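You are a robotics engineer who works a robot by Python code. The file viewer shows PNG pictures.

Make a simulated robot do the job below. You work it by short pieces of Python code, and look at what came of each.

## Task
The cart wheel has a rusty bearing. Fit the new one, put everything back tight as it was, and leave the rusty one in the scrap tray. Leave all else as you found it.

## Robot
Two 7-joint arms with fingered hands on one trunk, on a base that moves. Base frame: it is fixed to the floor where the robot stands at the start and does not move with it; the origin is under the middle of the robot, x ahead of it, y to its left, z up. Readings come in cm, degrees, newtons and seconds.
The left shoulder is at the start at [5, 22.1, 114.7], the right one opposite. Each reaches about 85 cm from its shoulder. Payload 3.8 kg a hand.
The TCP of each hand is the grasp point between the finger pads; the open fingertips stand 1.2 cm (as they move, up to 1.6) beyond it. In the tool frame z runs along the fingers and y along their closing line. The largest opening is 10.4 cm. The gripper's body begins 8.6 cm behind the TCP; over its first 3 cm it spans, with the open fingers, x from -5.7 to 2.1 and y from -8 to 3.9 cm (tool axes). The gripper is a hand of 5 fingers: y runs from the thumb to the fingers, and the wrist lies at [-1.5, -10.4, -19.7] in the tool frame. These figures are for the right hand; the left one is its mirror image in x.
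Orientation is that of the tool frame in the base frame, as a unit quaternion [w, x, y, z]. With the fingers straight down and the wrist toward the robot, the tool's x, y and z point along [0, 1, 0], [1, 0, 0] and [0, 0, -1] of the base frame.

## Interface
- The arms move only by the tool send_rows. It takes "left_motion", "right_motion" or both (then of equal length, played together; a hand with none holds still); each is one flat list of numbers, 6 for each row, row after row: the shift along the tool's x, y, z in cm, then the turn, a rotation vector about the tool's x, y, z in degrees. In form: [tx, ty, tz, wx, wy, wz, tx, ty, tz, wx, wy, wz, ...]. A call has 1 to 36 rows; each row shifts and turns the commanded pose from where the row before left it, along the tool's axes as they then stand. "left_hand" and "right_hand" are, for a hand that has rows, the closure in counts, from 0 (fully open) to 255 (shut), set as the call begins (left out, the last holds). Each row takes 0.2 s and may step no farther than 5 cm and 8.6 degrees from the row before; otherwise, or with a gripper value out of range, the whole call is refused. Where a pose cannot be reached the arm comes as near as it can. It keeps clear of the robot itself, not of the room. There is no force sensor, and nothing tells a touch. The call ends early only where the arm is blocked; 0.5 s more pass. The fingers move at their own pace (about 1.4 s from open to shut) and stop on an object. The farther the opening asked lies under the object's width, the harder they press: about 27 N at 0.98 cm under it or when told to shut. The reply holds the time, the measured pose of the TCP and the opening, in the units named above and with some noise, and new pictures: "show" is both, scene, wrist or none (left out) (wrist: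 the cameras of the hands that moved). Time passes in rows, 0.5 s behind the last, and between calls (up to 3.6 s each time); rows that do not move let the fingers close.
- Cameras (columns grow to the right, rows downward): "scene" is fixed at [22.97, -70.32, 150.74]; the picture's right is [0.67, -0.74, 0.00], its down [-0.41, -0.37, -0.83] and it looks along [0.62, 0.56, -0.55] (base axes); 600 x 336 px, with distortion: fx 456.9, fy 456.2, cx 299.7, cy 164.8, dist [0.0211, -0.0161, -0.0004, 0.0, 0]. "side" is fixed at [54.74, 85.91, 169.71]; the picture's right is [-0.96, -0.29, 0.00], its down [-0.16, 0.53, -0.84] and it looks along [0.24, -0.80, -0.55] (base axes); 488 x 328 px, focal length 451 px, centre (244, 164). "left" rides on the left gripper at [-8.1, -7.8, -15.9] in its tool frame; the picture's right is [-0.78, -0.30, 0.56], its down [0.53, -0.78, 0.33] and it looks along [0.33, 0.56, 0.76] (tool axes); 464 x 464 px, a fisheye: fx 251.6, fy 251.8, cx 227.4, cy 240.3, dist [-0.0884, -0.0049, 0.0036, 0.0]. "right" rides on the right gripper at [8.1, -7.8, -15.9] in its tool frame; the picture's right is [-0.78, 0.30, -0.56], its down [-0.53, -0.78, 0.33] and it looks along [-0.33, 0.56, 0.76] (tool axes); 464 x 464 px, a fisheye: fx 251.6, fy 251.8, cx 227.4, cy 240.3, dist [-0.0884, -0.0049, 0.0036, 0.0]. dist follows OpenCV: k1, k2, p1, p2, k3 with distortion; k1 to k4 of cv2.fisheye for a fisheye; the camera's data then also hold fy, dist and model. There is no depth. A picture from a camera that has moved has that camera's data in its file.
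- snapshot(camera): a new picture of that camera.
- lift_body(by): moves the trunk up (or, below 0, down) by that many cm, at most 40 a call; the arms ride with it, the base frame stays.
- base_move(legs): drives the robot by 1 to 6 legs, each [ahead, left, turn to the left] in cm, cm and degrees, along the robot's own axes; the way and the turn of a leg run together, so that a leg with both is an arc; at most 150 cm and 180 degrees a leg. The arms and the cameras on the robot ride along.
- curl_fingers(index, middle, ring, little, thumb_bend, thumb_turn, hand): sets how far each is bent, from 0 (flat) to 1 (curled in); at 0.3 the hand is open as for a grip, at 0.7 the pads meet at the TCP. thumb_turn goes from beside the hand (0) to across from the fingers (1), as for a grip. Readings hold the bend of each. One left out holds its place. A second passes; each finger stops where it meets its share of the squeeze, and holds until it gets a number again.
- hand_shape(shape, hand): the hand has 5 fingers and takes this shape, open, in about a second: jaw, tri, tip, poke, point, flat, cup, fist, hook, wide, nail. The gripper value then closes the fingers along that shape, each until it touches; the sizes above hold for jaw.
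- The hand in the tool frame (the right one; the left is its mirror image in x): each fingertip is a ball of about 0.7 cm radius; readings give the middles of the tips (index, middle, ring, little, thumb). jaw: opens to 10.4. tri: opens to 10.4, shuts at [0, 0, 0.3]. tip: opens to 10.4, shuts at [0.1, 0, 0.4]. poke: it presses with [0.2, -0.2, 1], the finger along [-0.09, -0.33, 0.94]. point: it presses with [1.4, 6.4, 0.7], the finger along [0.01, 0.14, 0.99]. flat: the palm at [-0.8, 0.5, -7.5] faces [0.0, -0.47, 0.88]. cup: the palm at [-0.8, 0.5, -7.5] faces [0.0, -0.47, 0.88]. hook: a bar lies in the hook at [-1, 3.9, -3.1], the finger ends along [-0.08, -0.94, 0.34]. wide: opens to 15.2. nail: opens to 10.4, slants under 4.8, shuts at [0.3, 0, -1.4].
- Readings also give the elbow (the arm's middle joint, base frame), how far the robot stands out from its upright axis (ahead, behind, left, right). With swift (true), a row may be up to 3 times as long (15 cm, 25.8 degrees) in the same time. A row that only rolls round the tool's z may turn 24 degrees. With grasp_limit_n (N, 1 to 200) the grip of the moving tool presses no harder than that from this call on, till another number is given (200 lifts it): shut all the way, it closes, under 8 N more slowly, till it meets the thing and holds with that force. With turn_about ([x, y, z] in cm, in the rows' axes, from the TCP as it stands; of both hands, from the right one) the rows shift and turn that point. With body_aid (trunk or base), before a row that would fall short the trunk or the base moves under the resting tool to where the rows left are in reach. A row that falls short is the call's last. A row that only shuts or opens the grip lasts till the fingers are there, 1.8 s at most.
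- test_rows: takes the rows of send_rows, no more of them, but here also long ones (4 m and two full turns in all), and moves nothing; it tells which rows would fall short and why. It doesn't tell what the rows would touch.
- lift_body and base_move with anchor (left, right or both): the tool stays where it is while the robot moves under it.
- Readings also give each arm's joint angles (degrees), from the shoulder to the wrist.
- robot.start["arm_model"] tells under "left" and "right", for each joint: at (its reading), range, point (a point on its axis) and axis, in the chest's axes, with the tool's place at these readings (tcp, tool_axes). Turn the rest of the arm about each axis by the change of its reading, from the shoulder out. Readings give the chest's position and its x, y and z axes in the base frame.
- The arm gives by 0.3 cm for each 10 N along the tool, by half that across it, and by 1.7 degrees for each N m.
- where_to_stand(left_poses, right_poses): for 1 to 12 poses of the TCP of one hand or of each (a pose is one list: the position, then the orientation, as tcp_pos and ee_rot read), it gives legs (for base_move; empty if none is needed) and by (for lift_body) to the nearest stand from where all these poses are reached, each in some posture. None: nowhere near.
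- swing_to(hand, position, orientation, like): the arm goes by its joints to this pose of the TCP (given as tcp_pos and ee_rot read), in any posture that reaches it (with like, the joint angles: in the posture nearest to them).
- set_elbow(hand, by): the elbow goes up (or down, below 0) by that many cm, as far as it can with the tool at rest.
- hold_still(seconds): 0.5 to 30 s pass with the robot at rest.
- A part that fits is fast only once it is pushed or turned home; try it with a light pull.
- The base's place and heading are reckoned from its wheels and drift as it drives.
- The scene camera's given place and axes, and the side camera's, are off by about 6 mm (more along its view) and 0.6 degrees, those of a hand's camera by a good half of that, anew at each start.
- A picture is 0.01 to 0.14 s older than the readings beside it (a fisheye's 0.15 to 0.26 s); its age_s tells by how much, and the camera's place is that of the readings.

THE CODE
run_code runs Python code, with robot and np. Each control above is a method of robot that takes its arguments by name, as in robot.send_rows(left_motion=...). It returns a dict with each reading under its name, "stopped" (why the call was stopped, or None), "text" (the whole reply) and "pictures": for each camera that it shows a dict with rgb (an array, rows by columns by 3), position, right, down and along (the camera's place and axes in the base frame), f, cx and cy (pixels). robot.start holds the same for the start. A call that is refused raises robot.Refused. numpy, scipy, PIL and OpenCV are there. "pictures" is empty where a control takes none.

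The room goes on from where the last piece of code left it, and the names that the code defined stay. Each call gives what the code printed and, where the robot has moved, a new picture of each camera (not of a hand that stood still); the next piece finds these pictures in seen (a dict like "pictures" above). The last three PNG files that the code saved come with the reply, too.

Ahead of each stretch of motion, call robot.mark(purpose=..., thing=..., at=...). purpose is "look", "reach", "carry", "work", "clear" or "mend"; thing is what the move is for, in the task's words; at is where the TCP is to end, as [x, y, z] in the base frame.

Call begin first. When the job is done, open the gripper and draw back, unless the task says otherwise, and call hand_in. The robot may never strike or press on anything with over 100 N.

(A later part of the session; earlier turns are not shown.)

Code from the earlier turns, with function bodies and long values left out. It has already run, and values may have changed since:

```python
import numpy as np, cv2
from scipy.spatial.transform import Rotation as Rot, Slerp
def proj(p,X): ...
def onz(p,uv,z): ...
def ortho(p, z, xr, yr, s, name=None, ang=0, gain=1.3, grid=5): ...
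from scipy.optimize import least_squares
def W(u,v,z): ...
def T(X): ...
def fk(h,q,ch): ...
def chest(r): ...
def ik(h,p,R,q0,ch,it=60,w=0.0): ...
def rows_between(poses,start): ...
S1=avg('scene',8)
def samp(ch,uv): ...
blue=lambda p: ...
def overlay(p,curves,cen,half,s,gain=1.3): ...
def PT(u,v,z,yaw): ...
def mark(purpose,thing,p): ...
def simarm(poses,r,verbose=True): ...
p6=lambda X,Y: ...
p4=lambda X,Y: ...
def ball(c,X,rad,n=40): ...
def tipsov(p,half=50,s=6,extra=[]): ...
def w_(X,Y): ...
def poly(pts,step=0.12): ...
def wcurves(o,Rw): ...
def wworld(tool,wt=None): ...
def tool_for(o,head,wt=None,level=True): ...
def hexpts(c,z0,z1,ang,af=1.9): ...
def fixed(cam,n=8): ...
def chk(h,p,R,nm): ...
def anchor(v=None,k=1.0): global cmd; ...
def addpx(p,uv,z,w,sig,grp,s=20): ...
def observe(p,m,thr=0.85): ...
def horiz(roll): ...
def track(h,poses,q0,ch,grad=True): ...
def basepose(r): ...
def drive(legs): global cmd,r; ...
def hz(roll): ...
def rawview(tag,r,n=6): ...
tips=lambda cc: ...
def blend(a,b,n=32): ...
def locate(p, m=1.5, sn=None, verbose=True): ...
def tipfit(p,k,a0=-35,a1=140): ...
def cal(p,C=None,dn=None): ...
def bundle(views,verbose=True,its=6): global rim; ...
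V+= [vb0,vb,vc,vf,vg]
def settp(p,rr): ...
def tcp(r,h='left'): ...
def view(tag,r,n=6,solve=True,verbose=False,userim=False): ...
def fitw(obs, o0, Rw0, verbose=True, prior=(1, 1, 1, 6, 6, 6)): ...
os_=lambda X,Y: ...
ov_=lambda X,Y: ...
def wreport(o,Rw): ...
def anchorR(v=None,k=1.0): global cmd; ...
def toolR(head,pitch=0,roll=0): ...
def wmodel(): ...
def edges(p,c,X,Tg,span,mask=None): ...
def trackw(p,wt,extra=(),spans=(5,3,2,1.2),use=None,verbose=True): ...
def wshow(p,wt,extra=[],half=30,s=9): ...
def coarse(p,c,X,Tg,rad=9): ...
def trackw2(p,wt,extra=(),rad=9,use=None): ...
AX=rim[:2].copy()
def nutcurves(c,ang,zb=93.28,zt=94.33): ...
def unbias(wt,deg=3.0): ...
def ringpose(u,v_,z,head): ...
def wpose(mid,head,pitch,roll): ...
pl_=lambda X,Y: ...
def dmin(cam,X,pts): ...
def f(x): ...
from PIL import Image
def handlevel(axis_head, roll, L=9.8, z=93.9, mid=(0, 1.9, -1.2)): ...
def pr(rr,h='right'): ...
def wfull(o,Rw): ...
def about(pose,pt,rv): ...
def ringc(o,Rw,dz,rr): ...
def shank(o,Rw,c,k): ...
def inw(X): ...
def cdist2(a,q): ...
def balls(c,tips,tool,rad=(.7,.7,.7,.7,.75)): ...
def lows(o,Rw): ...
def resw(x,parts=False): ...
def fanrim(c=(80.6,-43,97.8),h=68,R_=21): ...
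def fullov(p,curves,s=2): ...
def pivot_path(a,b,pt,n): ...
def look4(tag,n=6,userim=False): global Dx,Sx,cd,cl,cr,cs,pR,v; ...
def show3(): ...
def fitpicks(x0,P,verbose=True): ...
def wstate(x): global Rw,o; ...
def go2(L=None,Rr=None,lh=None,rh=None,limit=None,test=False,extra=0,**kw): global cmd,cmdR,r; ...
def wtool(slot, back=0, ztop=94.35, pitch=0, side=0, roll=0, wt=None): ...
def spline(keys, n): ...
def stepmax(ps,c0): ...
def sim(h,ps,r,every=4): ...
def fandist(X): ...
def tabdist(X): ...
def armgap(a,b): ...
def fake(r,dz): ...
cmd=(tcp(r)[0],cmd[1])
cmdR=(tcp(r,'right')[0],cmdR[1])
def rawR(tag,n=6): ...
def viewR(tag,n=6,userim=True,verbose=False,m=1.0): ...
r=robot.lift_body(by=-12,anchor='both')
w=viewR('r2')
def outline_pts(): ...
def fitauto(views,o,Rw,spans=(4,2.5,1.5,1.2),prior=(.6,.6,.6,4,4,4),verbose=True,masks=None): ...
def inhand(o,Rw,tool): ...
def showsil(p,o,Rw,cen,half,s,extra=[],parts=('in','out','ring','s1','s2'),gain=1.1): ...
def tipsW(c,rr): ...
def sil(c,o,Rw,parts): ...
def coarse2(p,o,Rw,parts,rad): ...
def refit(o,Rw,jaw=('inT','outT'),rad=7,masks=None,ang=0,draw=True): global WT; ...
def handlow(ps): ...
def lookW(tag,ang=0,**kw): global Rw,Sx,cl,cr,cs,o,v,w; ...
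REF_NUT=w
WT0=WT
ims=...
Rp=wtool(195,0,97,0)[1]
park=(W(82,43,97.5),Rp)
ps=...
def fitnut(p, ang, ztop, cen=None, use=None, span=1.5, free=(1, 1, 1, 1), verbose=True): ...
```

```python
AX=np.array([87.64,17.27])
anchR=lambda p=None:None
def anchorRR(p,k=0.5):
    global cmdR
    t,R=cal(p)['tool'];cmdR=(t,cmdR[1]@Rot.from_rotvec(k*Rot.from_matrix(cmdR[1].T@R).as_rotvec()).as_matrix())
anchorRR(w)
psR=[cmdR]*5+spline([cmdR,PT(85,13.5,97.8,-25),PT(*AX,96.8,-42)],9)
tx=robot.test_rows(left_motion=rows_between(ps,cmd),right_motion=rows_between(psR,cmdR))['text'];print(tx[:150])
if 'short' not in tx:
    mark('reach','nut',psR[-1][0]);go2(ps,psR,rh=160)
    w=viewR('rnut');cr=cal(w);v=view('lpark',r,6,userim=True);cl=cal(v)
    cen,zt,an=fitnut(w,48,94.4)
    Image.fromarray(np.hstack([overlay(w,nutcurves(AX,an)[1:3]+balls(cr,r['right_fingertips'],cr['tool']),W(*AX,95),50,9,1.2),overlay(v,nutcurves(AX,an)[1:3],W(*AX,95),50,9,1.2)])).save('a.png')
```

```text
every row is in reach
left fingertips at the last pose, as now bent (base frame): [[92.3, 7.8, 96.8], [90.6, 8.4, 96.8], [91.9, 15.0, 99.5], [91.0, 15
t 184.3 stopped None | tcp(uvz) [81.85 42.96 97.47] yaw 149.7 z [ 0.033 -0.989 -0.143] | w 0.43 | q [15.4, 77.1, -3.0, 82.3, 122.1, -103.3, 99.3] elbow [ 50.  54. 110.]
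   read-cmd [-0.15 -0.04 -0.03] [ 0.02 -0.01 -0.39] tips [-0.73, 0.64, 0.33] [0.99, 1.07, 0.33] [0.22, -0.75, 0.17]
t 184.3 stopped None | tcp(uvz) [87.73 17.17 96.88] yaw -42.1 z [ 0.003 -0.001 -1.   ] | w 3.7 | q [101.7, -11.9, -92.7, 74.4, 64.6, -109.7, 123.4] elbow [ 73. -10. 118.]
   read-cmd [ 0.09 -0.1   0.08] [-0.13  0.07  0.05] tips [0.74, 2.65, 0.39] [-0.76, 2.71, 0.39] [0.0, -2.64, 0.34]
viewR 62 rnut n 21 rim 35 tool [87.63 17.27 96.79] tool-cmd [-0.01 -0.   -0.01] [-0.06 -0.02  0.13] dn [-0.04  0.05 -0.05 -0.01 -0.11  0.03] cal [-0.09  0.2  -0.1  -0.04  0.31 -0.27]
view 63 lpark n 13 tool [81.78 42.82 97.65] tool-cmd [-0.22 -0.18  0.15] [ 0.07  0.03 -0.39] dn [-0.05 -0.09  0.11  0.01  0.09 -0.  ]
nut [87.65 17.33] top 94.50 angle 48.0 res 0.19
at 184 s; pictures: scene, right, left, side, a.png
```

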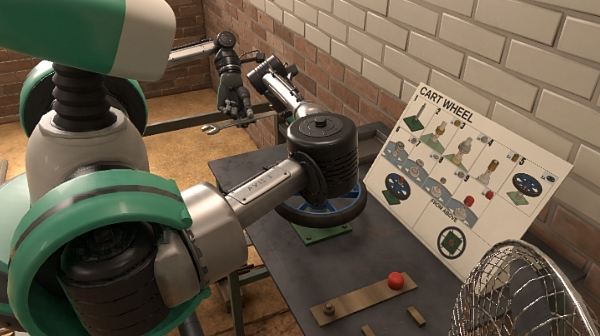

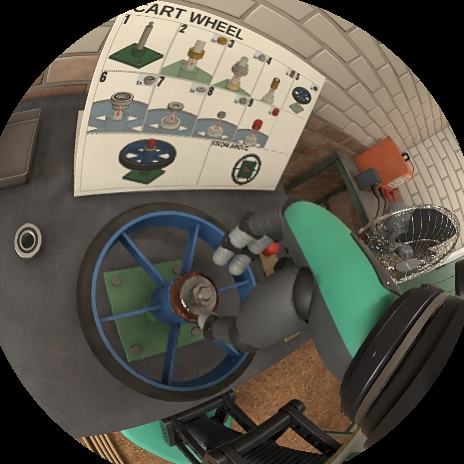

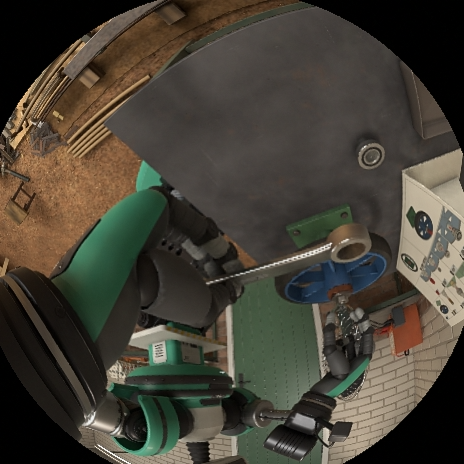

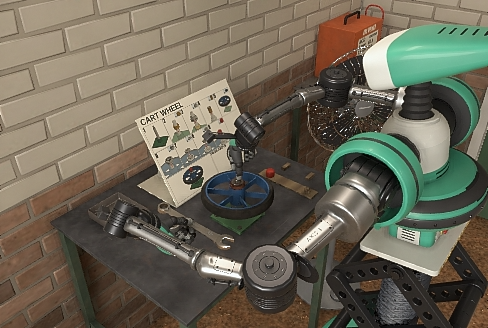

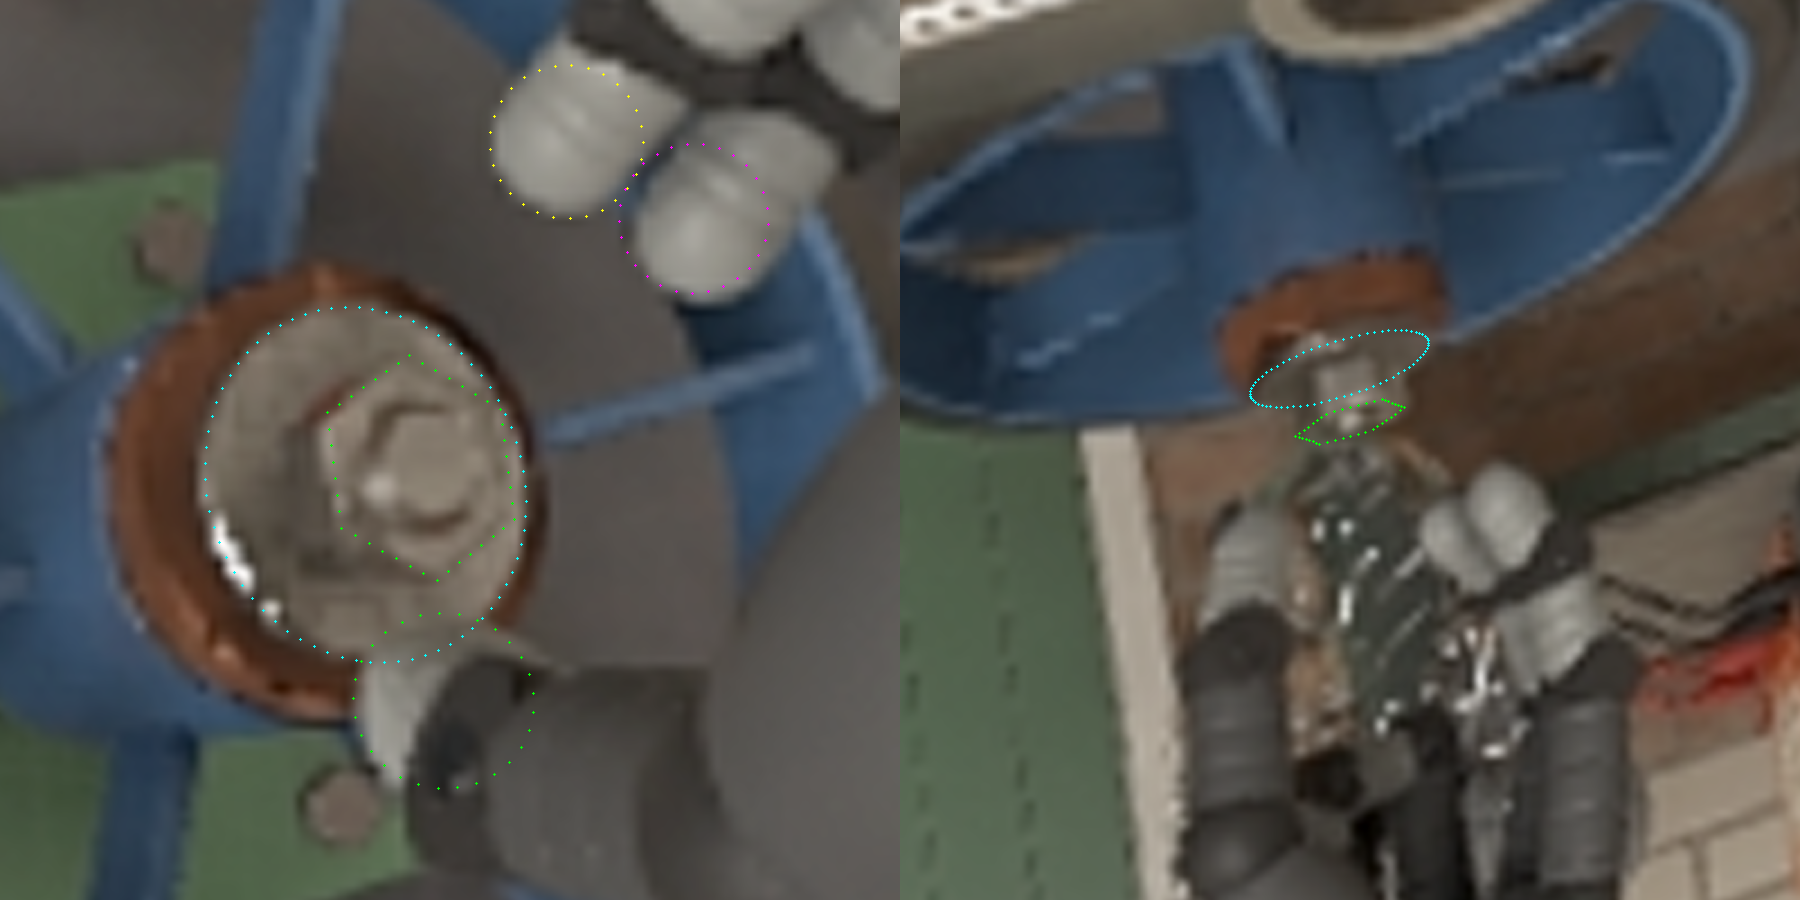

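```python
def rollR(deg,dz=0,step=22.5,rh=None,limit=None,lead=0,**kw):
    # turn about the vertical by deg (counter-clockwise from above), pure rolls
    n=int(np.ceil(abs(deg)/step))+1;wt=np.ones(n);wt[0]=wt[-1]=0.5;cum=np.cumsum(wt)/wt.sum()*deg
    ps=[cmdR]*lead+[(cmdR[0],cmdR[1]@Rot.from_euler('z',-a,degrees=True).as_matrix()) for a in cum]
    return go2(None,ps,rh=rh,limit=limit,**kw)
cmdR=(cmdR[0],cmdR[1]);tgt=PT(*AX,94.55,-42)
mark('reach','nut',tgt[0]);go2(None,[PT(*AX,z,-42) for z in(96.0,95.1,94.65,94.55)],rh=168)
go2(None,[],rh=255,limit=15,extra=1)
w=rawR('g0');cr=cal(w);w0=w
mark('work','nut',tgt[0]);rollR(180)
w=viewR('g1');cr=cal(w)
Image.fromarray(np.hstack([overlay(p_,nutcurves(AX,48)[1:3],W(*AX,94.3),40,11,1.2) for p_ in(w0,w)])).save('a.png')
```

```text
t 185.3 stopped None | tcp(uvz) [87.65 17.16 94.58] yaw -42.0 z [ 0.003  0.002 -1.   ] | w 3.44 | q [100.6, -12.1, -95.2, 74.5, 64.7, -107.5, 124.8] elbow [ 73. -10. 117.]
   read-cmd [ 0.01 -0.11  0.03] [-0.04  0.21  0.05] tips [0.92, 2.51, 0.46] [-0.85, 2.49, 0.33] [0.05, -2.58, 0.27]
t 187.0 stopped None | tcp(uvz) [87.61 17.13 94.6 ] yaw -42.0 z [ 0.004  0.001 -1.   ] | w 1.17 | q [100.6, -12.1, -95.3, 74.5, 64.7, -107.6, 124.9] elbow [ 73. -10. 117.]
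   read-cmd [-0.03 -0.14  0.05] [-0.15  0.18  0.05] tips [0.92, 1.3, 0.52] [-0.9, 1.11, 0.29] [-0.02, -1.49, 0.32]
t 189.5 stopped None | tcp(uvz) [87.75 17.41 94.76] yaw 138.2 z [ 0.     0.013 -1.   ] | w 1.07 | q [92.3, -4.2, -82.6, 49.9, 118.3, -88.4, -84.6] elbow [ 75. -14. 114.]
   read-cmd [0.11 0.14 0.21] [-0.47 -0.56 -0.2 ] tips [0.98, 1.17, 0.4] [-0.88, 1.05, 0.25] [-0.04, -1.42, 0.25]
viewR 64 g1 n 0 rim 40 tool [87.75 17.27 94.62] tool-cmd [ 0.11 -0.    0.07] [-0.41 -0.53 -0.17] dn [-0.09  0.   -0.05 -0.02  0.02 -0.  ] cal [-0.05  0.21 -0.09 -0.04  0.34 -0.26]
at 189 s; pictures: scene, right, side, a.png
```

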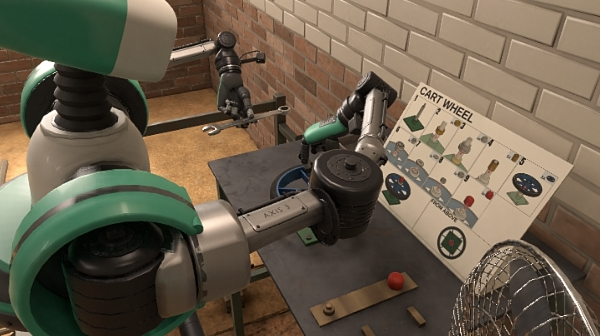

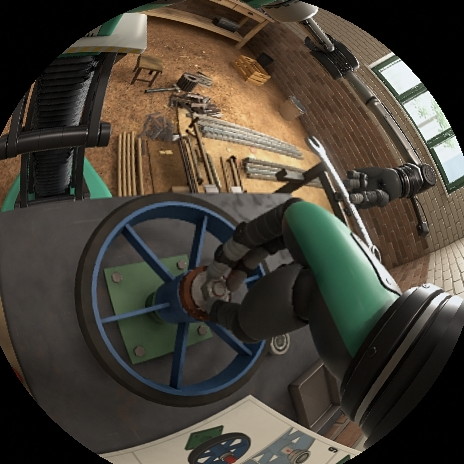

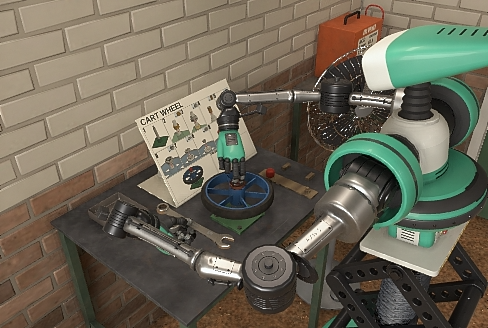

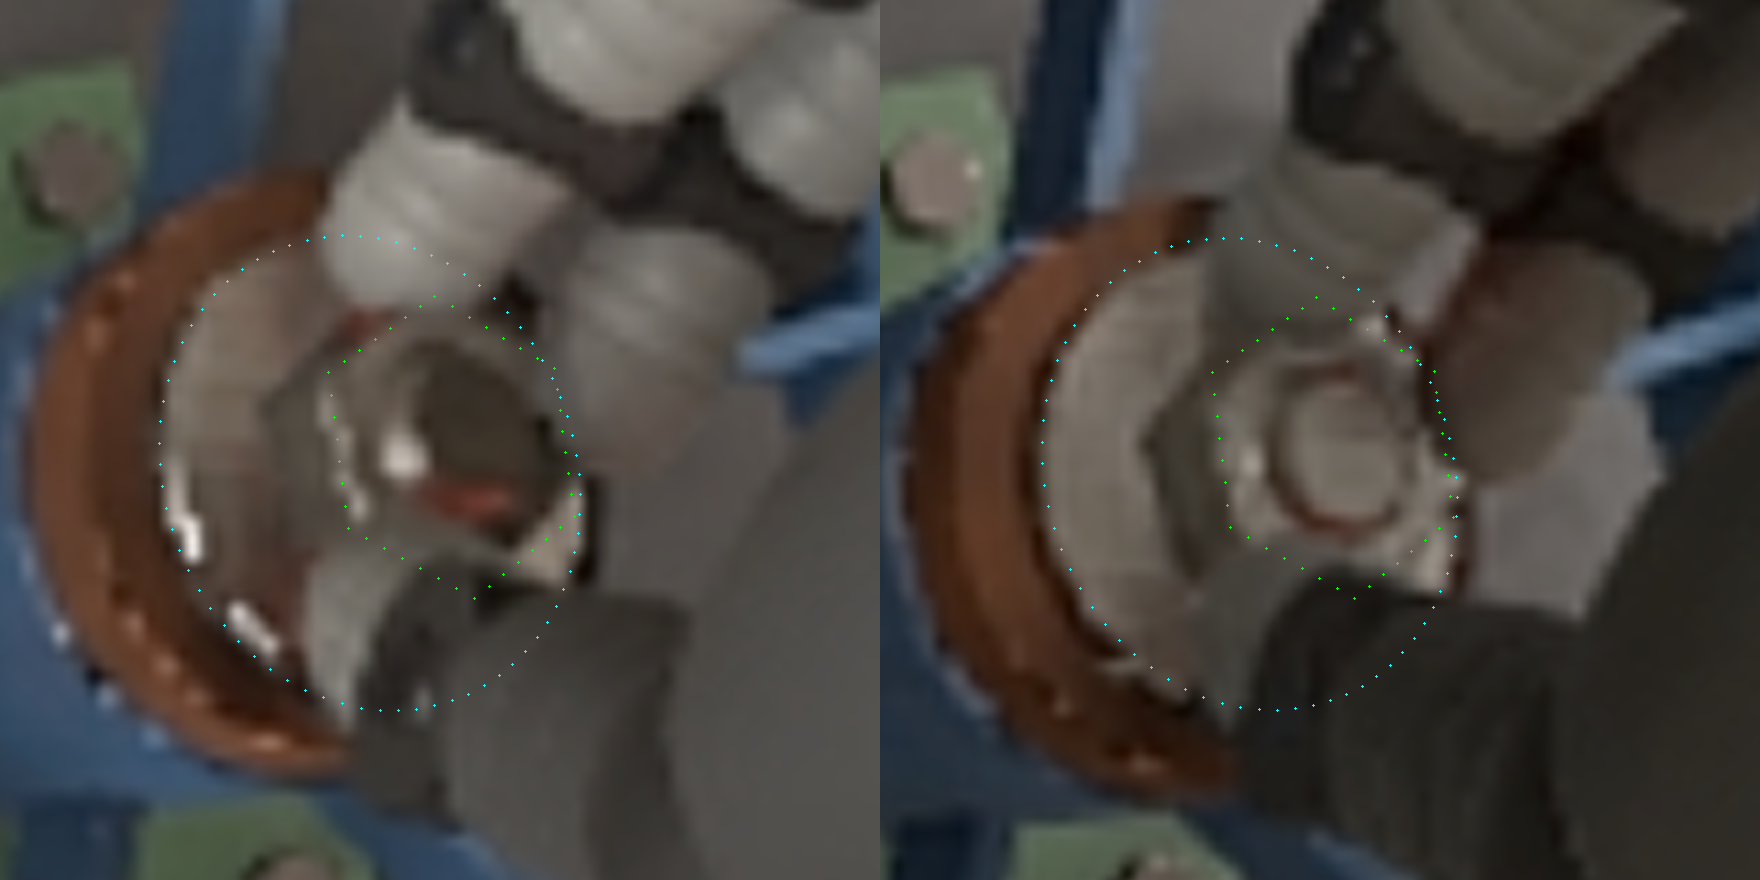

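```python
mark('work','nut',cmdR[0]);rollR(-180,rh=168,lead=2)
w=viewR('b1');cr=cal(w);v=rawview('lb1',r,8);v['pre']=3;v['dn']=V[63]['dn']
res=[fitnut(w,a,94.5) for a in(20,35,50)]
an=res[1][2]
def nutz(ang,zt):
    a=np.radians(ang+60*np.arange(7));return [poly(np.array([W(AX[0]+1.09*np.cos(t),AX[1]+1.09*np.sin(t),z) for t in a])) for z in(zt,zt-.9)]
Image.fromarray(np.hstack([overlay(w,[],W(*AX,94.3),30,15,1.2),overlay(w,nutz(an,res[1][1]),W(*AX,94.3),30,15,1.2)])).save('a.png')
Image.fromarray(np.hstack([overlay(p_,[],W(*AX,94),20,20,1.3) for p_ in(V[63],v)])).save('b.png')
```

```text
t 193.4 stopped None | tcp(uvz) [87.62 17.31 94.72] yaw -42.0 z [ 0.003 -0.001 -1.   ] | w 3.49 | q [98.6, -12.2, -92.8, 74.3, 61.4, -109.5, 123.6] elbow [ 74. -10. 116.]
   read-cmd [-0.02  0.04  0.17] [-0.13  0.07  0.01] tips [0.89, 2.54, 0.39] [-0.91, 2.42, 0.47] [0.0, -2.62, 0.31]
viewR 65 b1 n 23 rim 34 tool [87.65 17.41 94.56] tool-cmd [0.01 0.14 0.01] [-0.13 -0.    0.08] dn [ 0.05  0.05 -0.05 -0.06 -0.13  0.11] cal [-0.05  0.2  -0.08 -0.04  0.36 -0.25]
nut [87.67 17.27] top 94.43 angle 14.1 res 0.28
nut [87.66 17.3 ] top 94.60 angle 42.3 res 0.42
nut [87.68 17.25] top 94.41 angle 58.5 res 0.24
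at 193 s; pictures: scene, right, side, a.png, b.png
```

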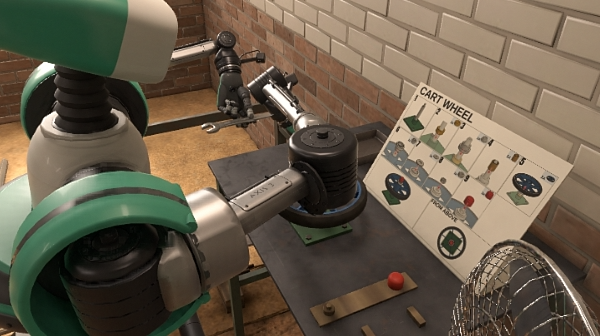

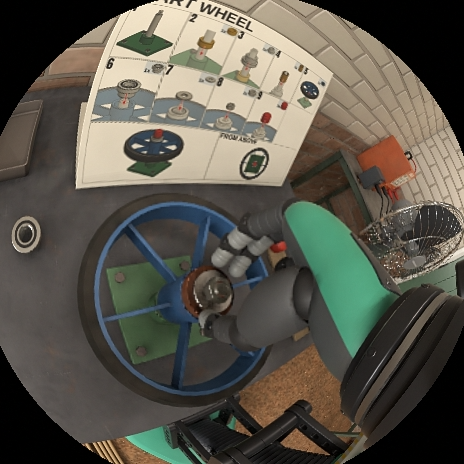

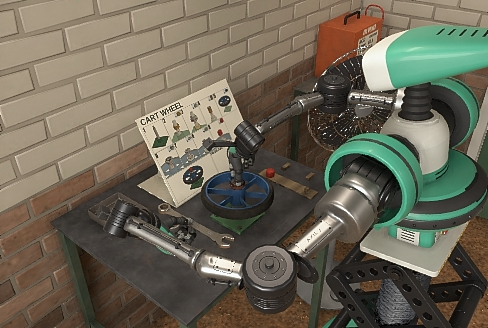

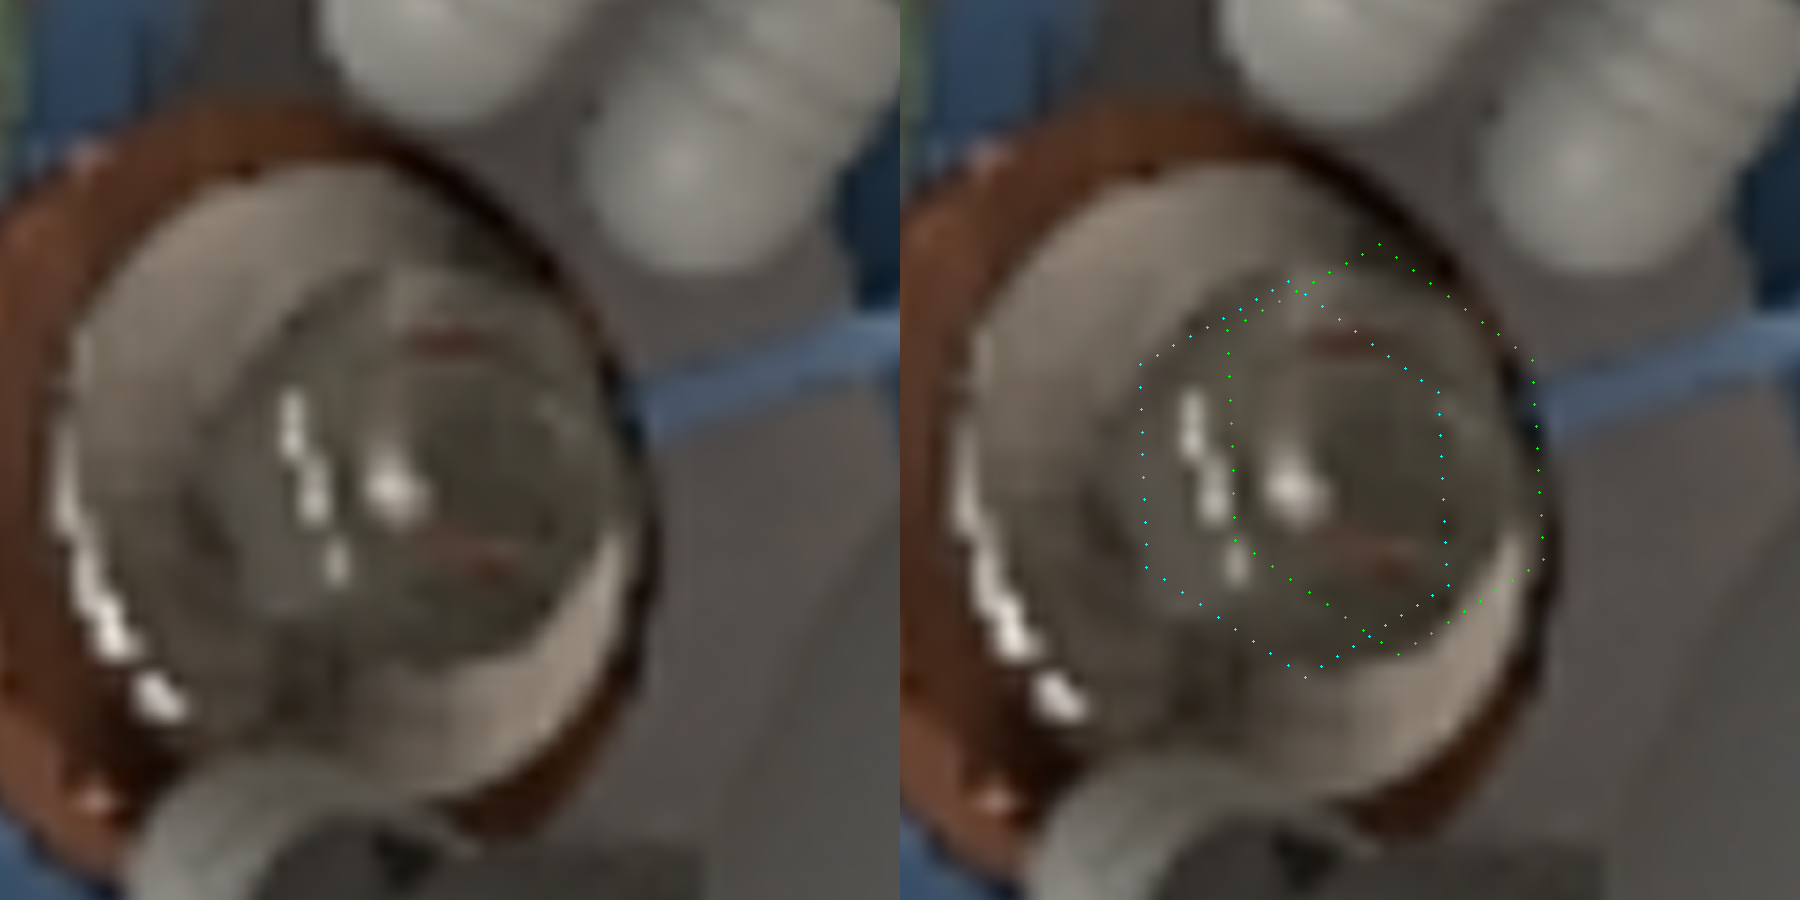

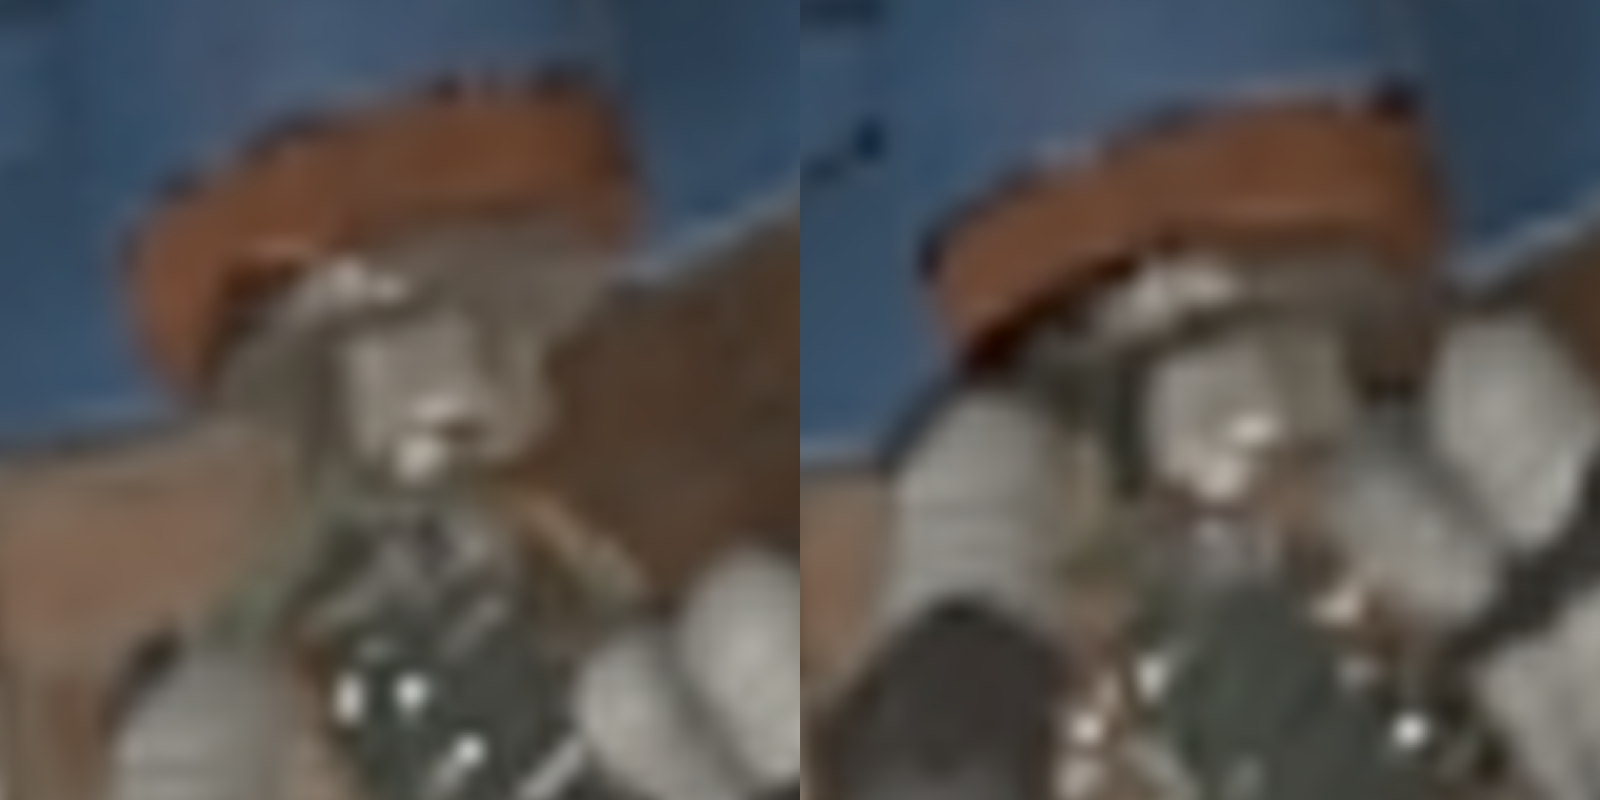

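```python
def orthoN(p,z,half=2.6,s=170,gain=1.3):return ortho(cal(p),z,(AX[0]-half,AX[0]+half),(AX[1]-half,AX[1]+half),s,None,ang=-22.5,gain=gain,grid=0)
w0['dn']=V[65]['dn'].copy();w0['norim']=False;locate(w0)
ims=[np.array(Image.fromarray(orthoN(p_,94.4)).resize((600,600))) for p_ in(V[62],w0,V[65],REF_NUT,V[64],V[60])]
for im in ims:
    im[300,::6]=(255,255,0);im[::6,300]=(255,255,0)
Image.fromarray(np.vstack([np.hstack(ims[:3]),np.hstack(ims[3:])])).save('a.png')
```

```text
g0 23 ['she', 'she', 'she', 'she', 'she', 'she', 'she', 'she', 'she', 'she', 'she', 'she', 'she', 'she', 'she', 'she', 'she', 'she', 'str', 'str', 'new', 'str', 'str'] [-0.05  0.07  0.03 -0.01 -0.11 -0.01] res 3.3 [87.53 17.23 94.57]
at 193 s; pictures: a.png
```

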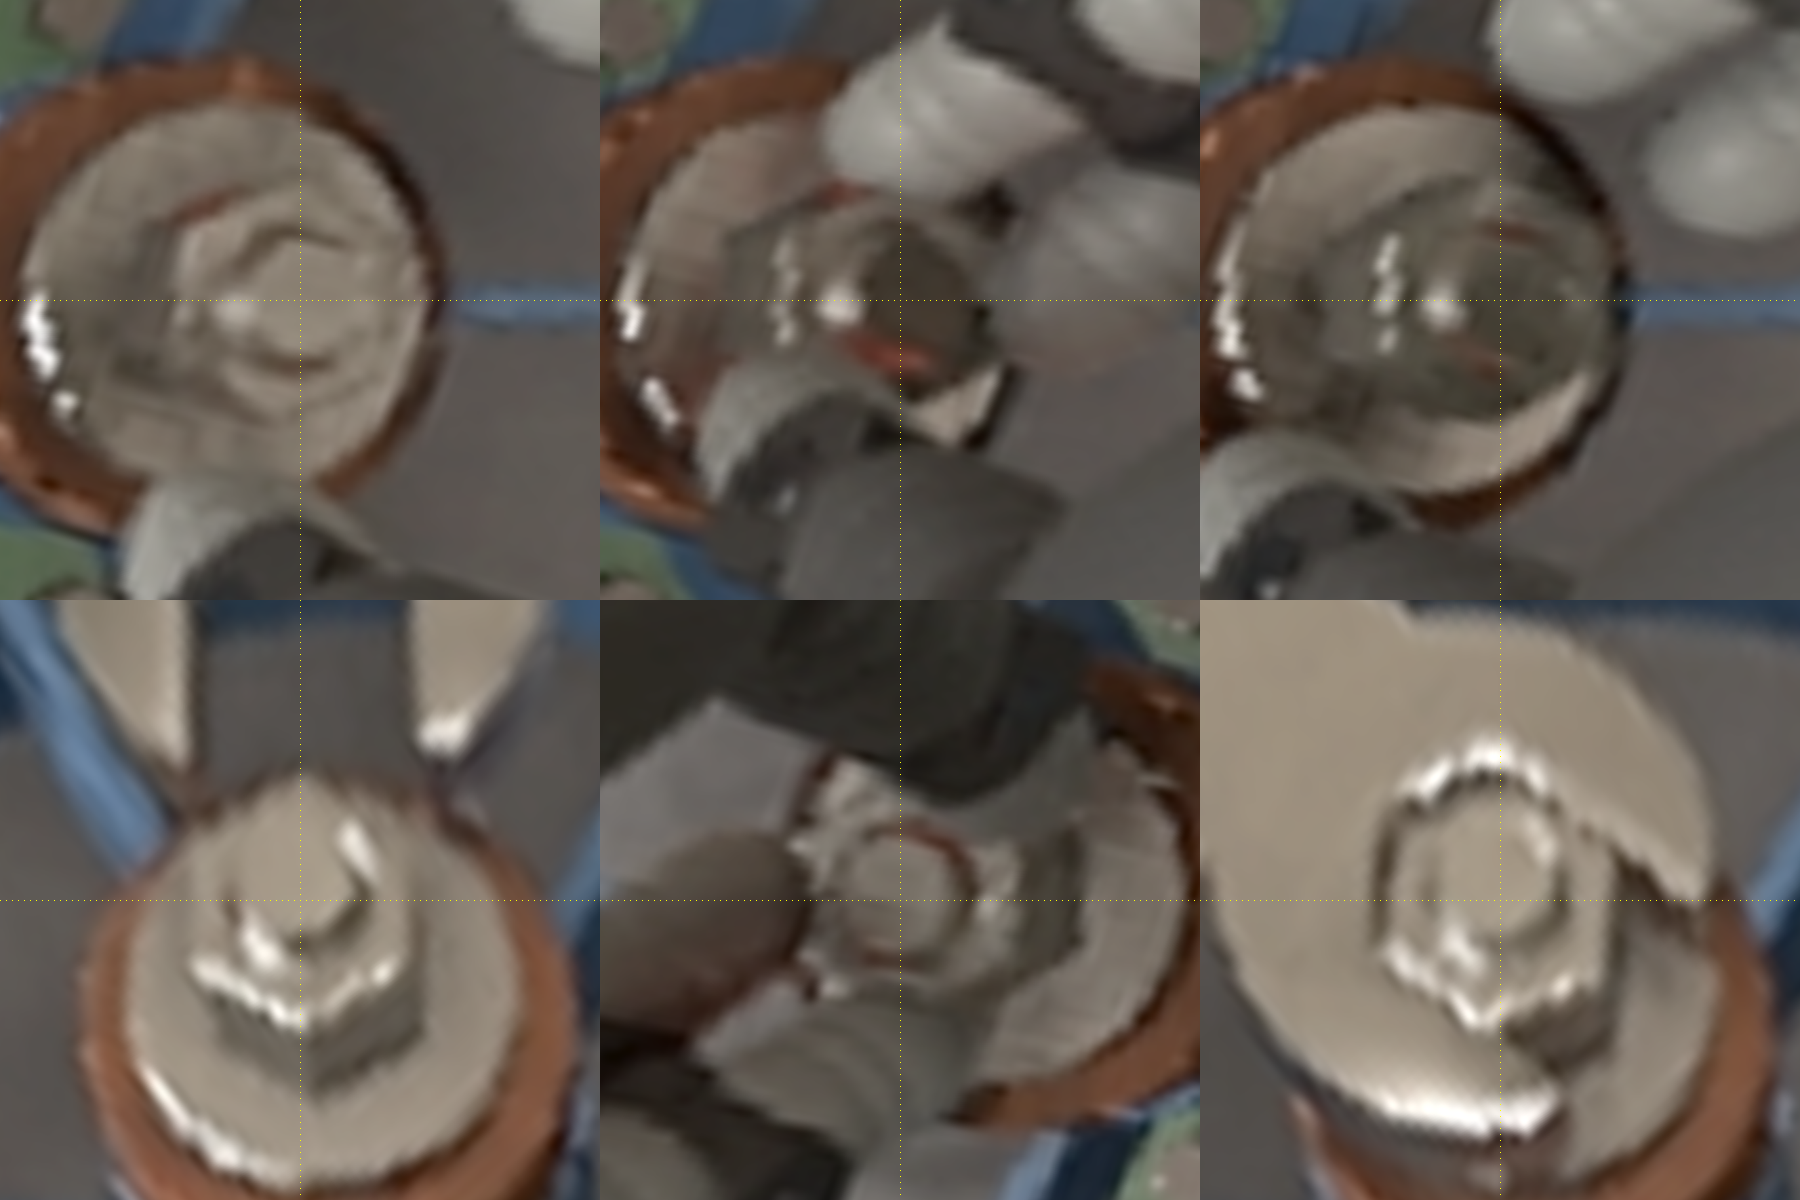

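```python
mark('work','nut',cmdR[0])
go2(None,[PT(87.64,17.2,94.55,-37),PT(87.64,17.2,94.55,-32)])
go2(None,[],rh=255,limit=200,extra=1)
wa=viewR('g2')
rollR(30,step=10)
wb=viewR('g3')
ims=[np.array(Image.fromarray(orthoN(p_,94.4)).resize((800,800))) for p_ in(wa,wb)]
for im in ims:
    im[400,::6]=(255,255,0);im[::6,400]=(255,255,0)
Image.fromarray(np.hstack(ims)).save('a.png')
```

```text
t 194.2 stopped None | tcp(uvz) [87.57 17.1  94.67] yaw -32.1 z [ 0.004 -0.002 -1.   ] | w 3.49 | q [99.2, -8.4, -93.3, 80.7, 59.5, -105.3, 117.2] elbow [ 74. -11. 116.]
   read-cmd [-0.07 -0.1   0.12] [-0.24  0.03  0.06] tips [0.89, 2.54, 0.39] [-0.91, 2.42, 0.47] [0.0, -2.62, 0.31]
t 195.7 stopped None | tcp(uvz) [87.47 17.19 94.61] yaw -32.1 z [ 0.001 -0.002 -1.   ] | w 1.33 | q [99.1, -8.4, -93.3, 80.7, 59.6, -105.3, 117.3] elbow [ 74. -11. 116.]
   read-cmd [-0.17 -0.01  0.06] [-0.1  -0.05  0.06] tips [0.89, 1.42, 0.36] [-0.89, 1.21, 0.27] [-0.04, -1.38, 0.27]
viewR 66 g2 n 27 rim 40 tool [87.6  17.22 94.57] tool-cmd [-0.04  0.02  0.02] [-0.11 -0.1   0.19] dn [ 0.13 -0.01 -0.02 -0.02 -0.04  0.13] cal [-0.03  0.21 -0.07 -0.04  0.37 -0.26]
t 197.0 stopped None | tcp(uvz) [87.46 17.07 94.68] yaw -1.8 z [ 0.002 -0.004 -1.   ] | w 1.08 | q [100.6, 2.6, -94.6, 94.7, 55.5, -88.6, 95.6] elbow [ 75. -17. 117.]
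   read-cmd [-0.18 -0.13  0.13] [-0.11 -0.23 -0.22] tips [0.73, 1.44, 0.37] [-0.95, 1.09, 0.32] [-0.15, -1.16, 0.31]
viewR 67 g3 n 26 rim 42 tool [87.45 17.07 94.57] tool-cmd [-0.19 -0.13  0.02] [ 0.09 -0.18  0.14] dn [-0.03 -0.01  0.    0.18  0.11  0.38] cal [-0.04  0.21 -0.08 -0.06  0.36 -0.23]
at 197 s; pictures: scene, right, side, a.png
```

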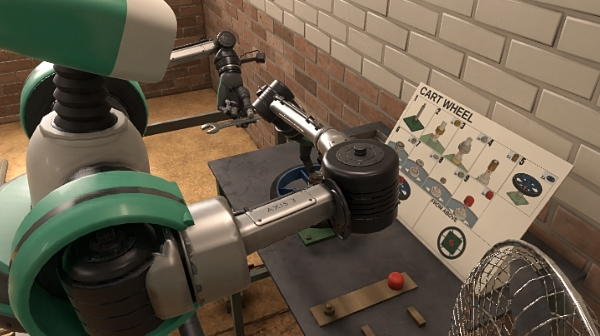

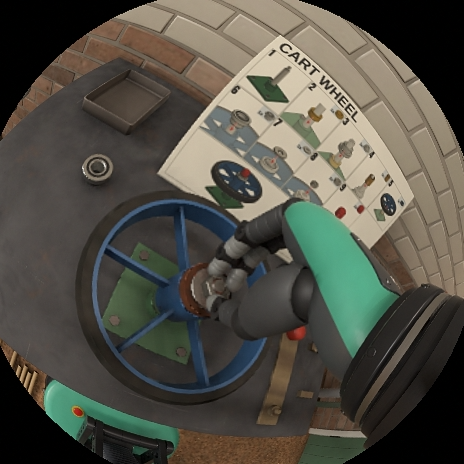

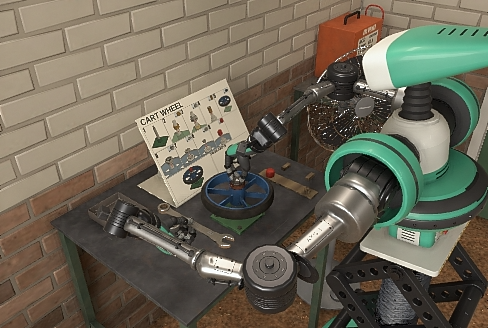

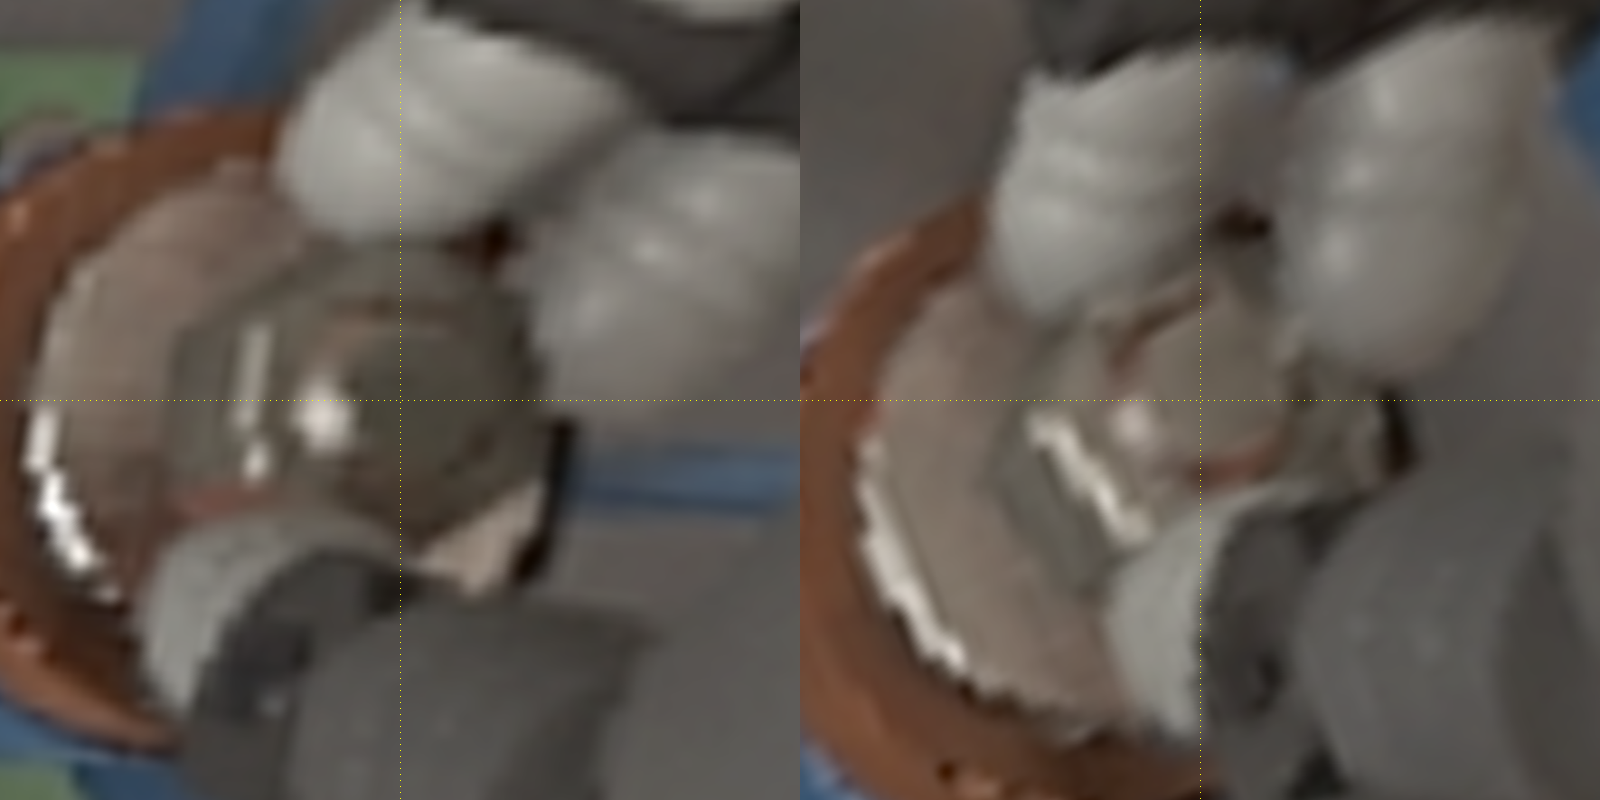

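```python
mark('work','nut',cmdR[0]);rollR(148)
wb=viewR('g4')
rollR(-180,rh=168,lead=2)
w=viewR('b2');v=rawview('lb2',r,8);v['pre']=3;v['dn']=V[63]['dn']
def cross(im):
    im=im.copy();n=im.shape[0]//2;im[n,::6]=(255,255,0);im[::6,n]=(255,255,0);return im
def orthos(L,z=94.4,n=600,name='a.png',gain=1.4,half=2.6):Image.fromarray(np.hstack([cross(np.array(Image.fromarray(orthoN(p_,z,half,gain=gain)).resize((n,n)))) for p_ in L])).save(name)
orthos([V[65],wb,w]);Image.fromarray(np.hstack([overlay(p_,[],W(*AX,94),20,20,1.3) for p_ in(V[63],v)])).save('b.png')
```

```text
t 199.1 stopped None | tcp(uvz) [88.   17.41 94.79] yaw 146.3 z [ 0.003  0.018 -1.   ] | w 0.92 | q [92.9, -8.8, -83.1, 42.0, 118.8, -94.1, -94.2] elbow [ 74. -11. 114.]
   read-cmd [0.36 0.21 0.24] [-0.44 -0.95 -0.27] tips [0.7, 1.36, 0.41] [-0.96, 1.03, 0.33] [-0.15, -1.16, 0.31]
viewR 68 g4 n 1 rim 41 tool [87.88 17.26 94.6 ] tool-cmd [0.24 0.06 0.05] [-0.72 -0.78  0.59] dn [-0.05 -0.02 -0.11 -0.31  0.18  0.83] cal [-0.02  0.21 -0.08 -0.07  0.4  -0.15]
t 202.9 stopped None | tcp(uvz) [87.51 17.17 94.53] yaw -34.0 z [ 0.006  0.005 -1.   ] | w 3.55 | q [97.5, -8.7, -92.9, 80.0, 58.4, -106.2, 118.7] elbow [ 74. -12. 116.]
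   read-cmd [-0.13 -0.03 -0.02] [-0.12  0.42 -0.03] tips [0.78, 2.5, 0.47] [-0.91, 2.57, 0.45] [0.0, -2.65, 0.31]
viewR 69 b2 n 26 rim 40 tool [87.56 17.25 94.49] tool-cmd [-0.08  0.05 -0.06] [-0.17  0.41 -1.09] dn [ 0.06  0.08  0.02 -0.04  0.03 -1.09] cal [-0.02  0.2  -0.07 -0.02  0.37 -0.21]
at 203 s; pictures: scene, right, side, a.png, b.png
```

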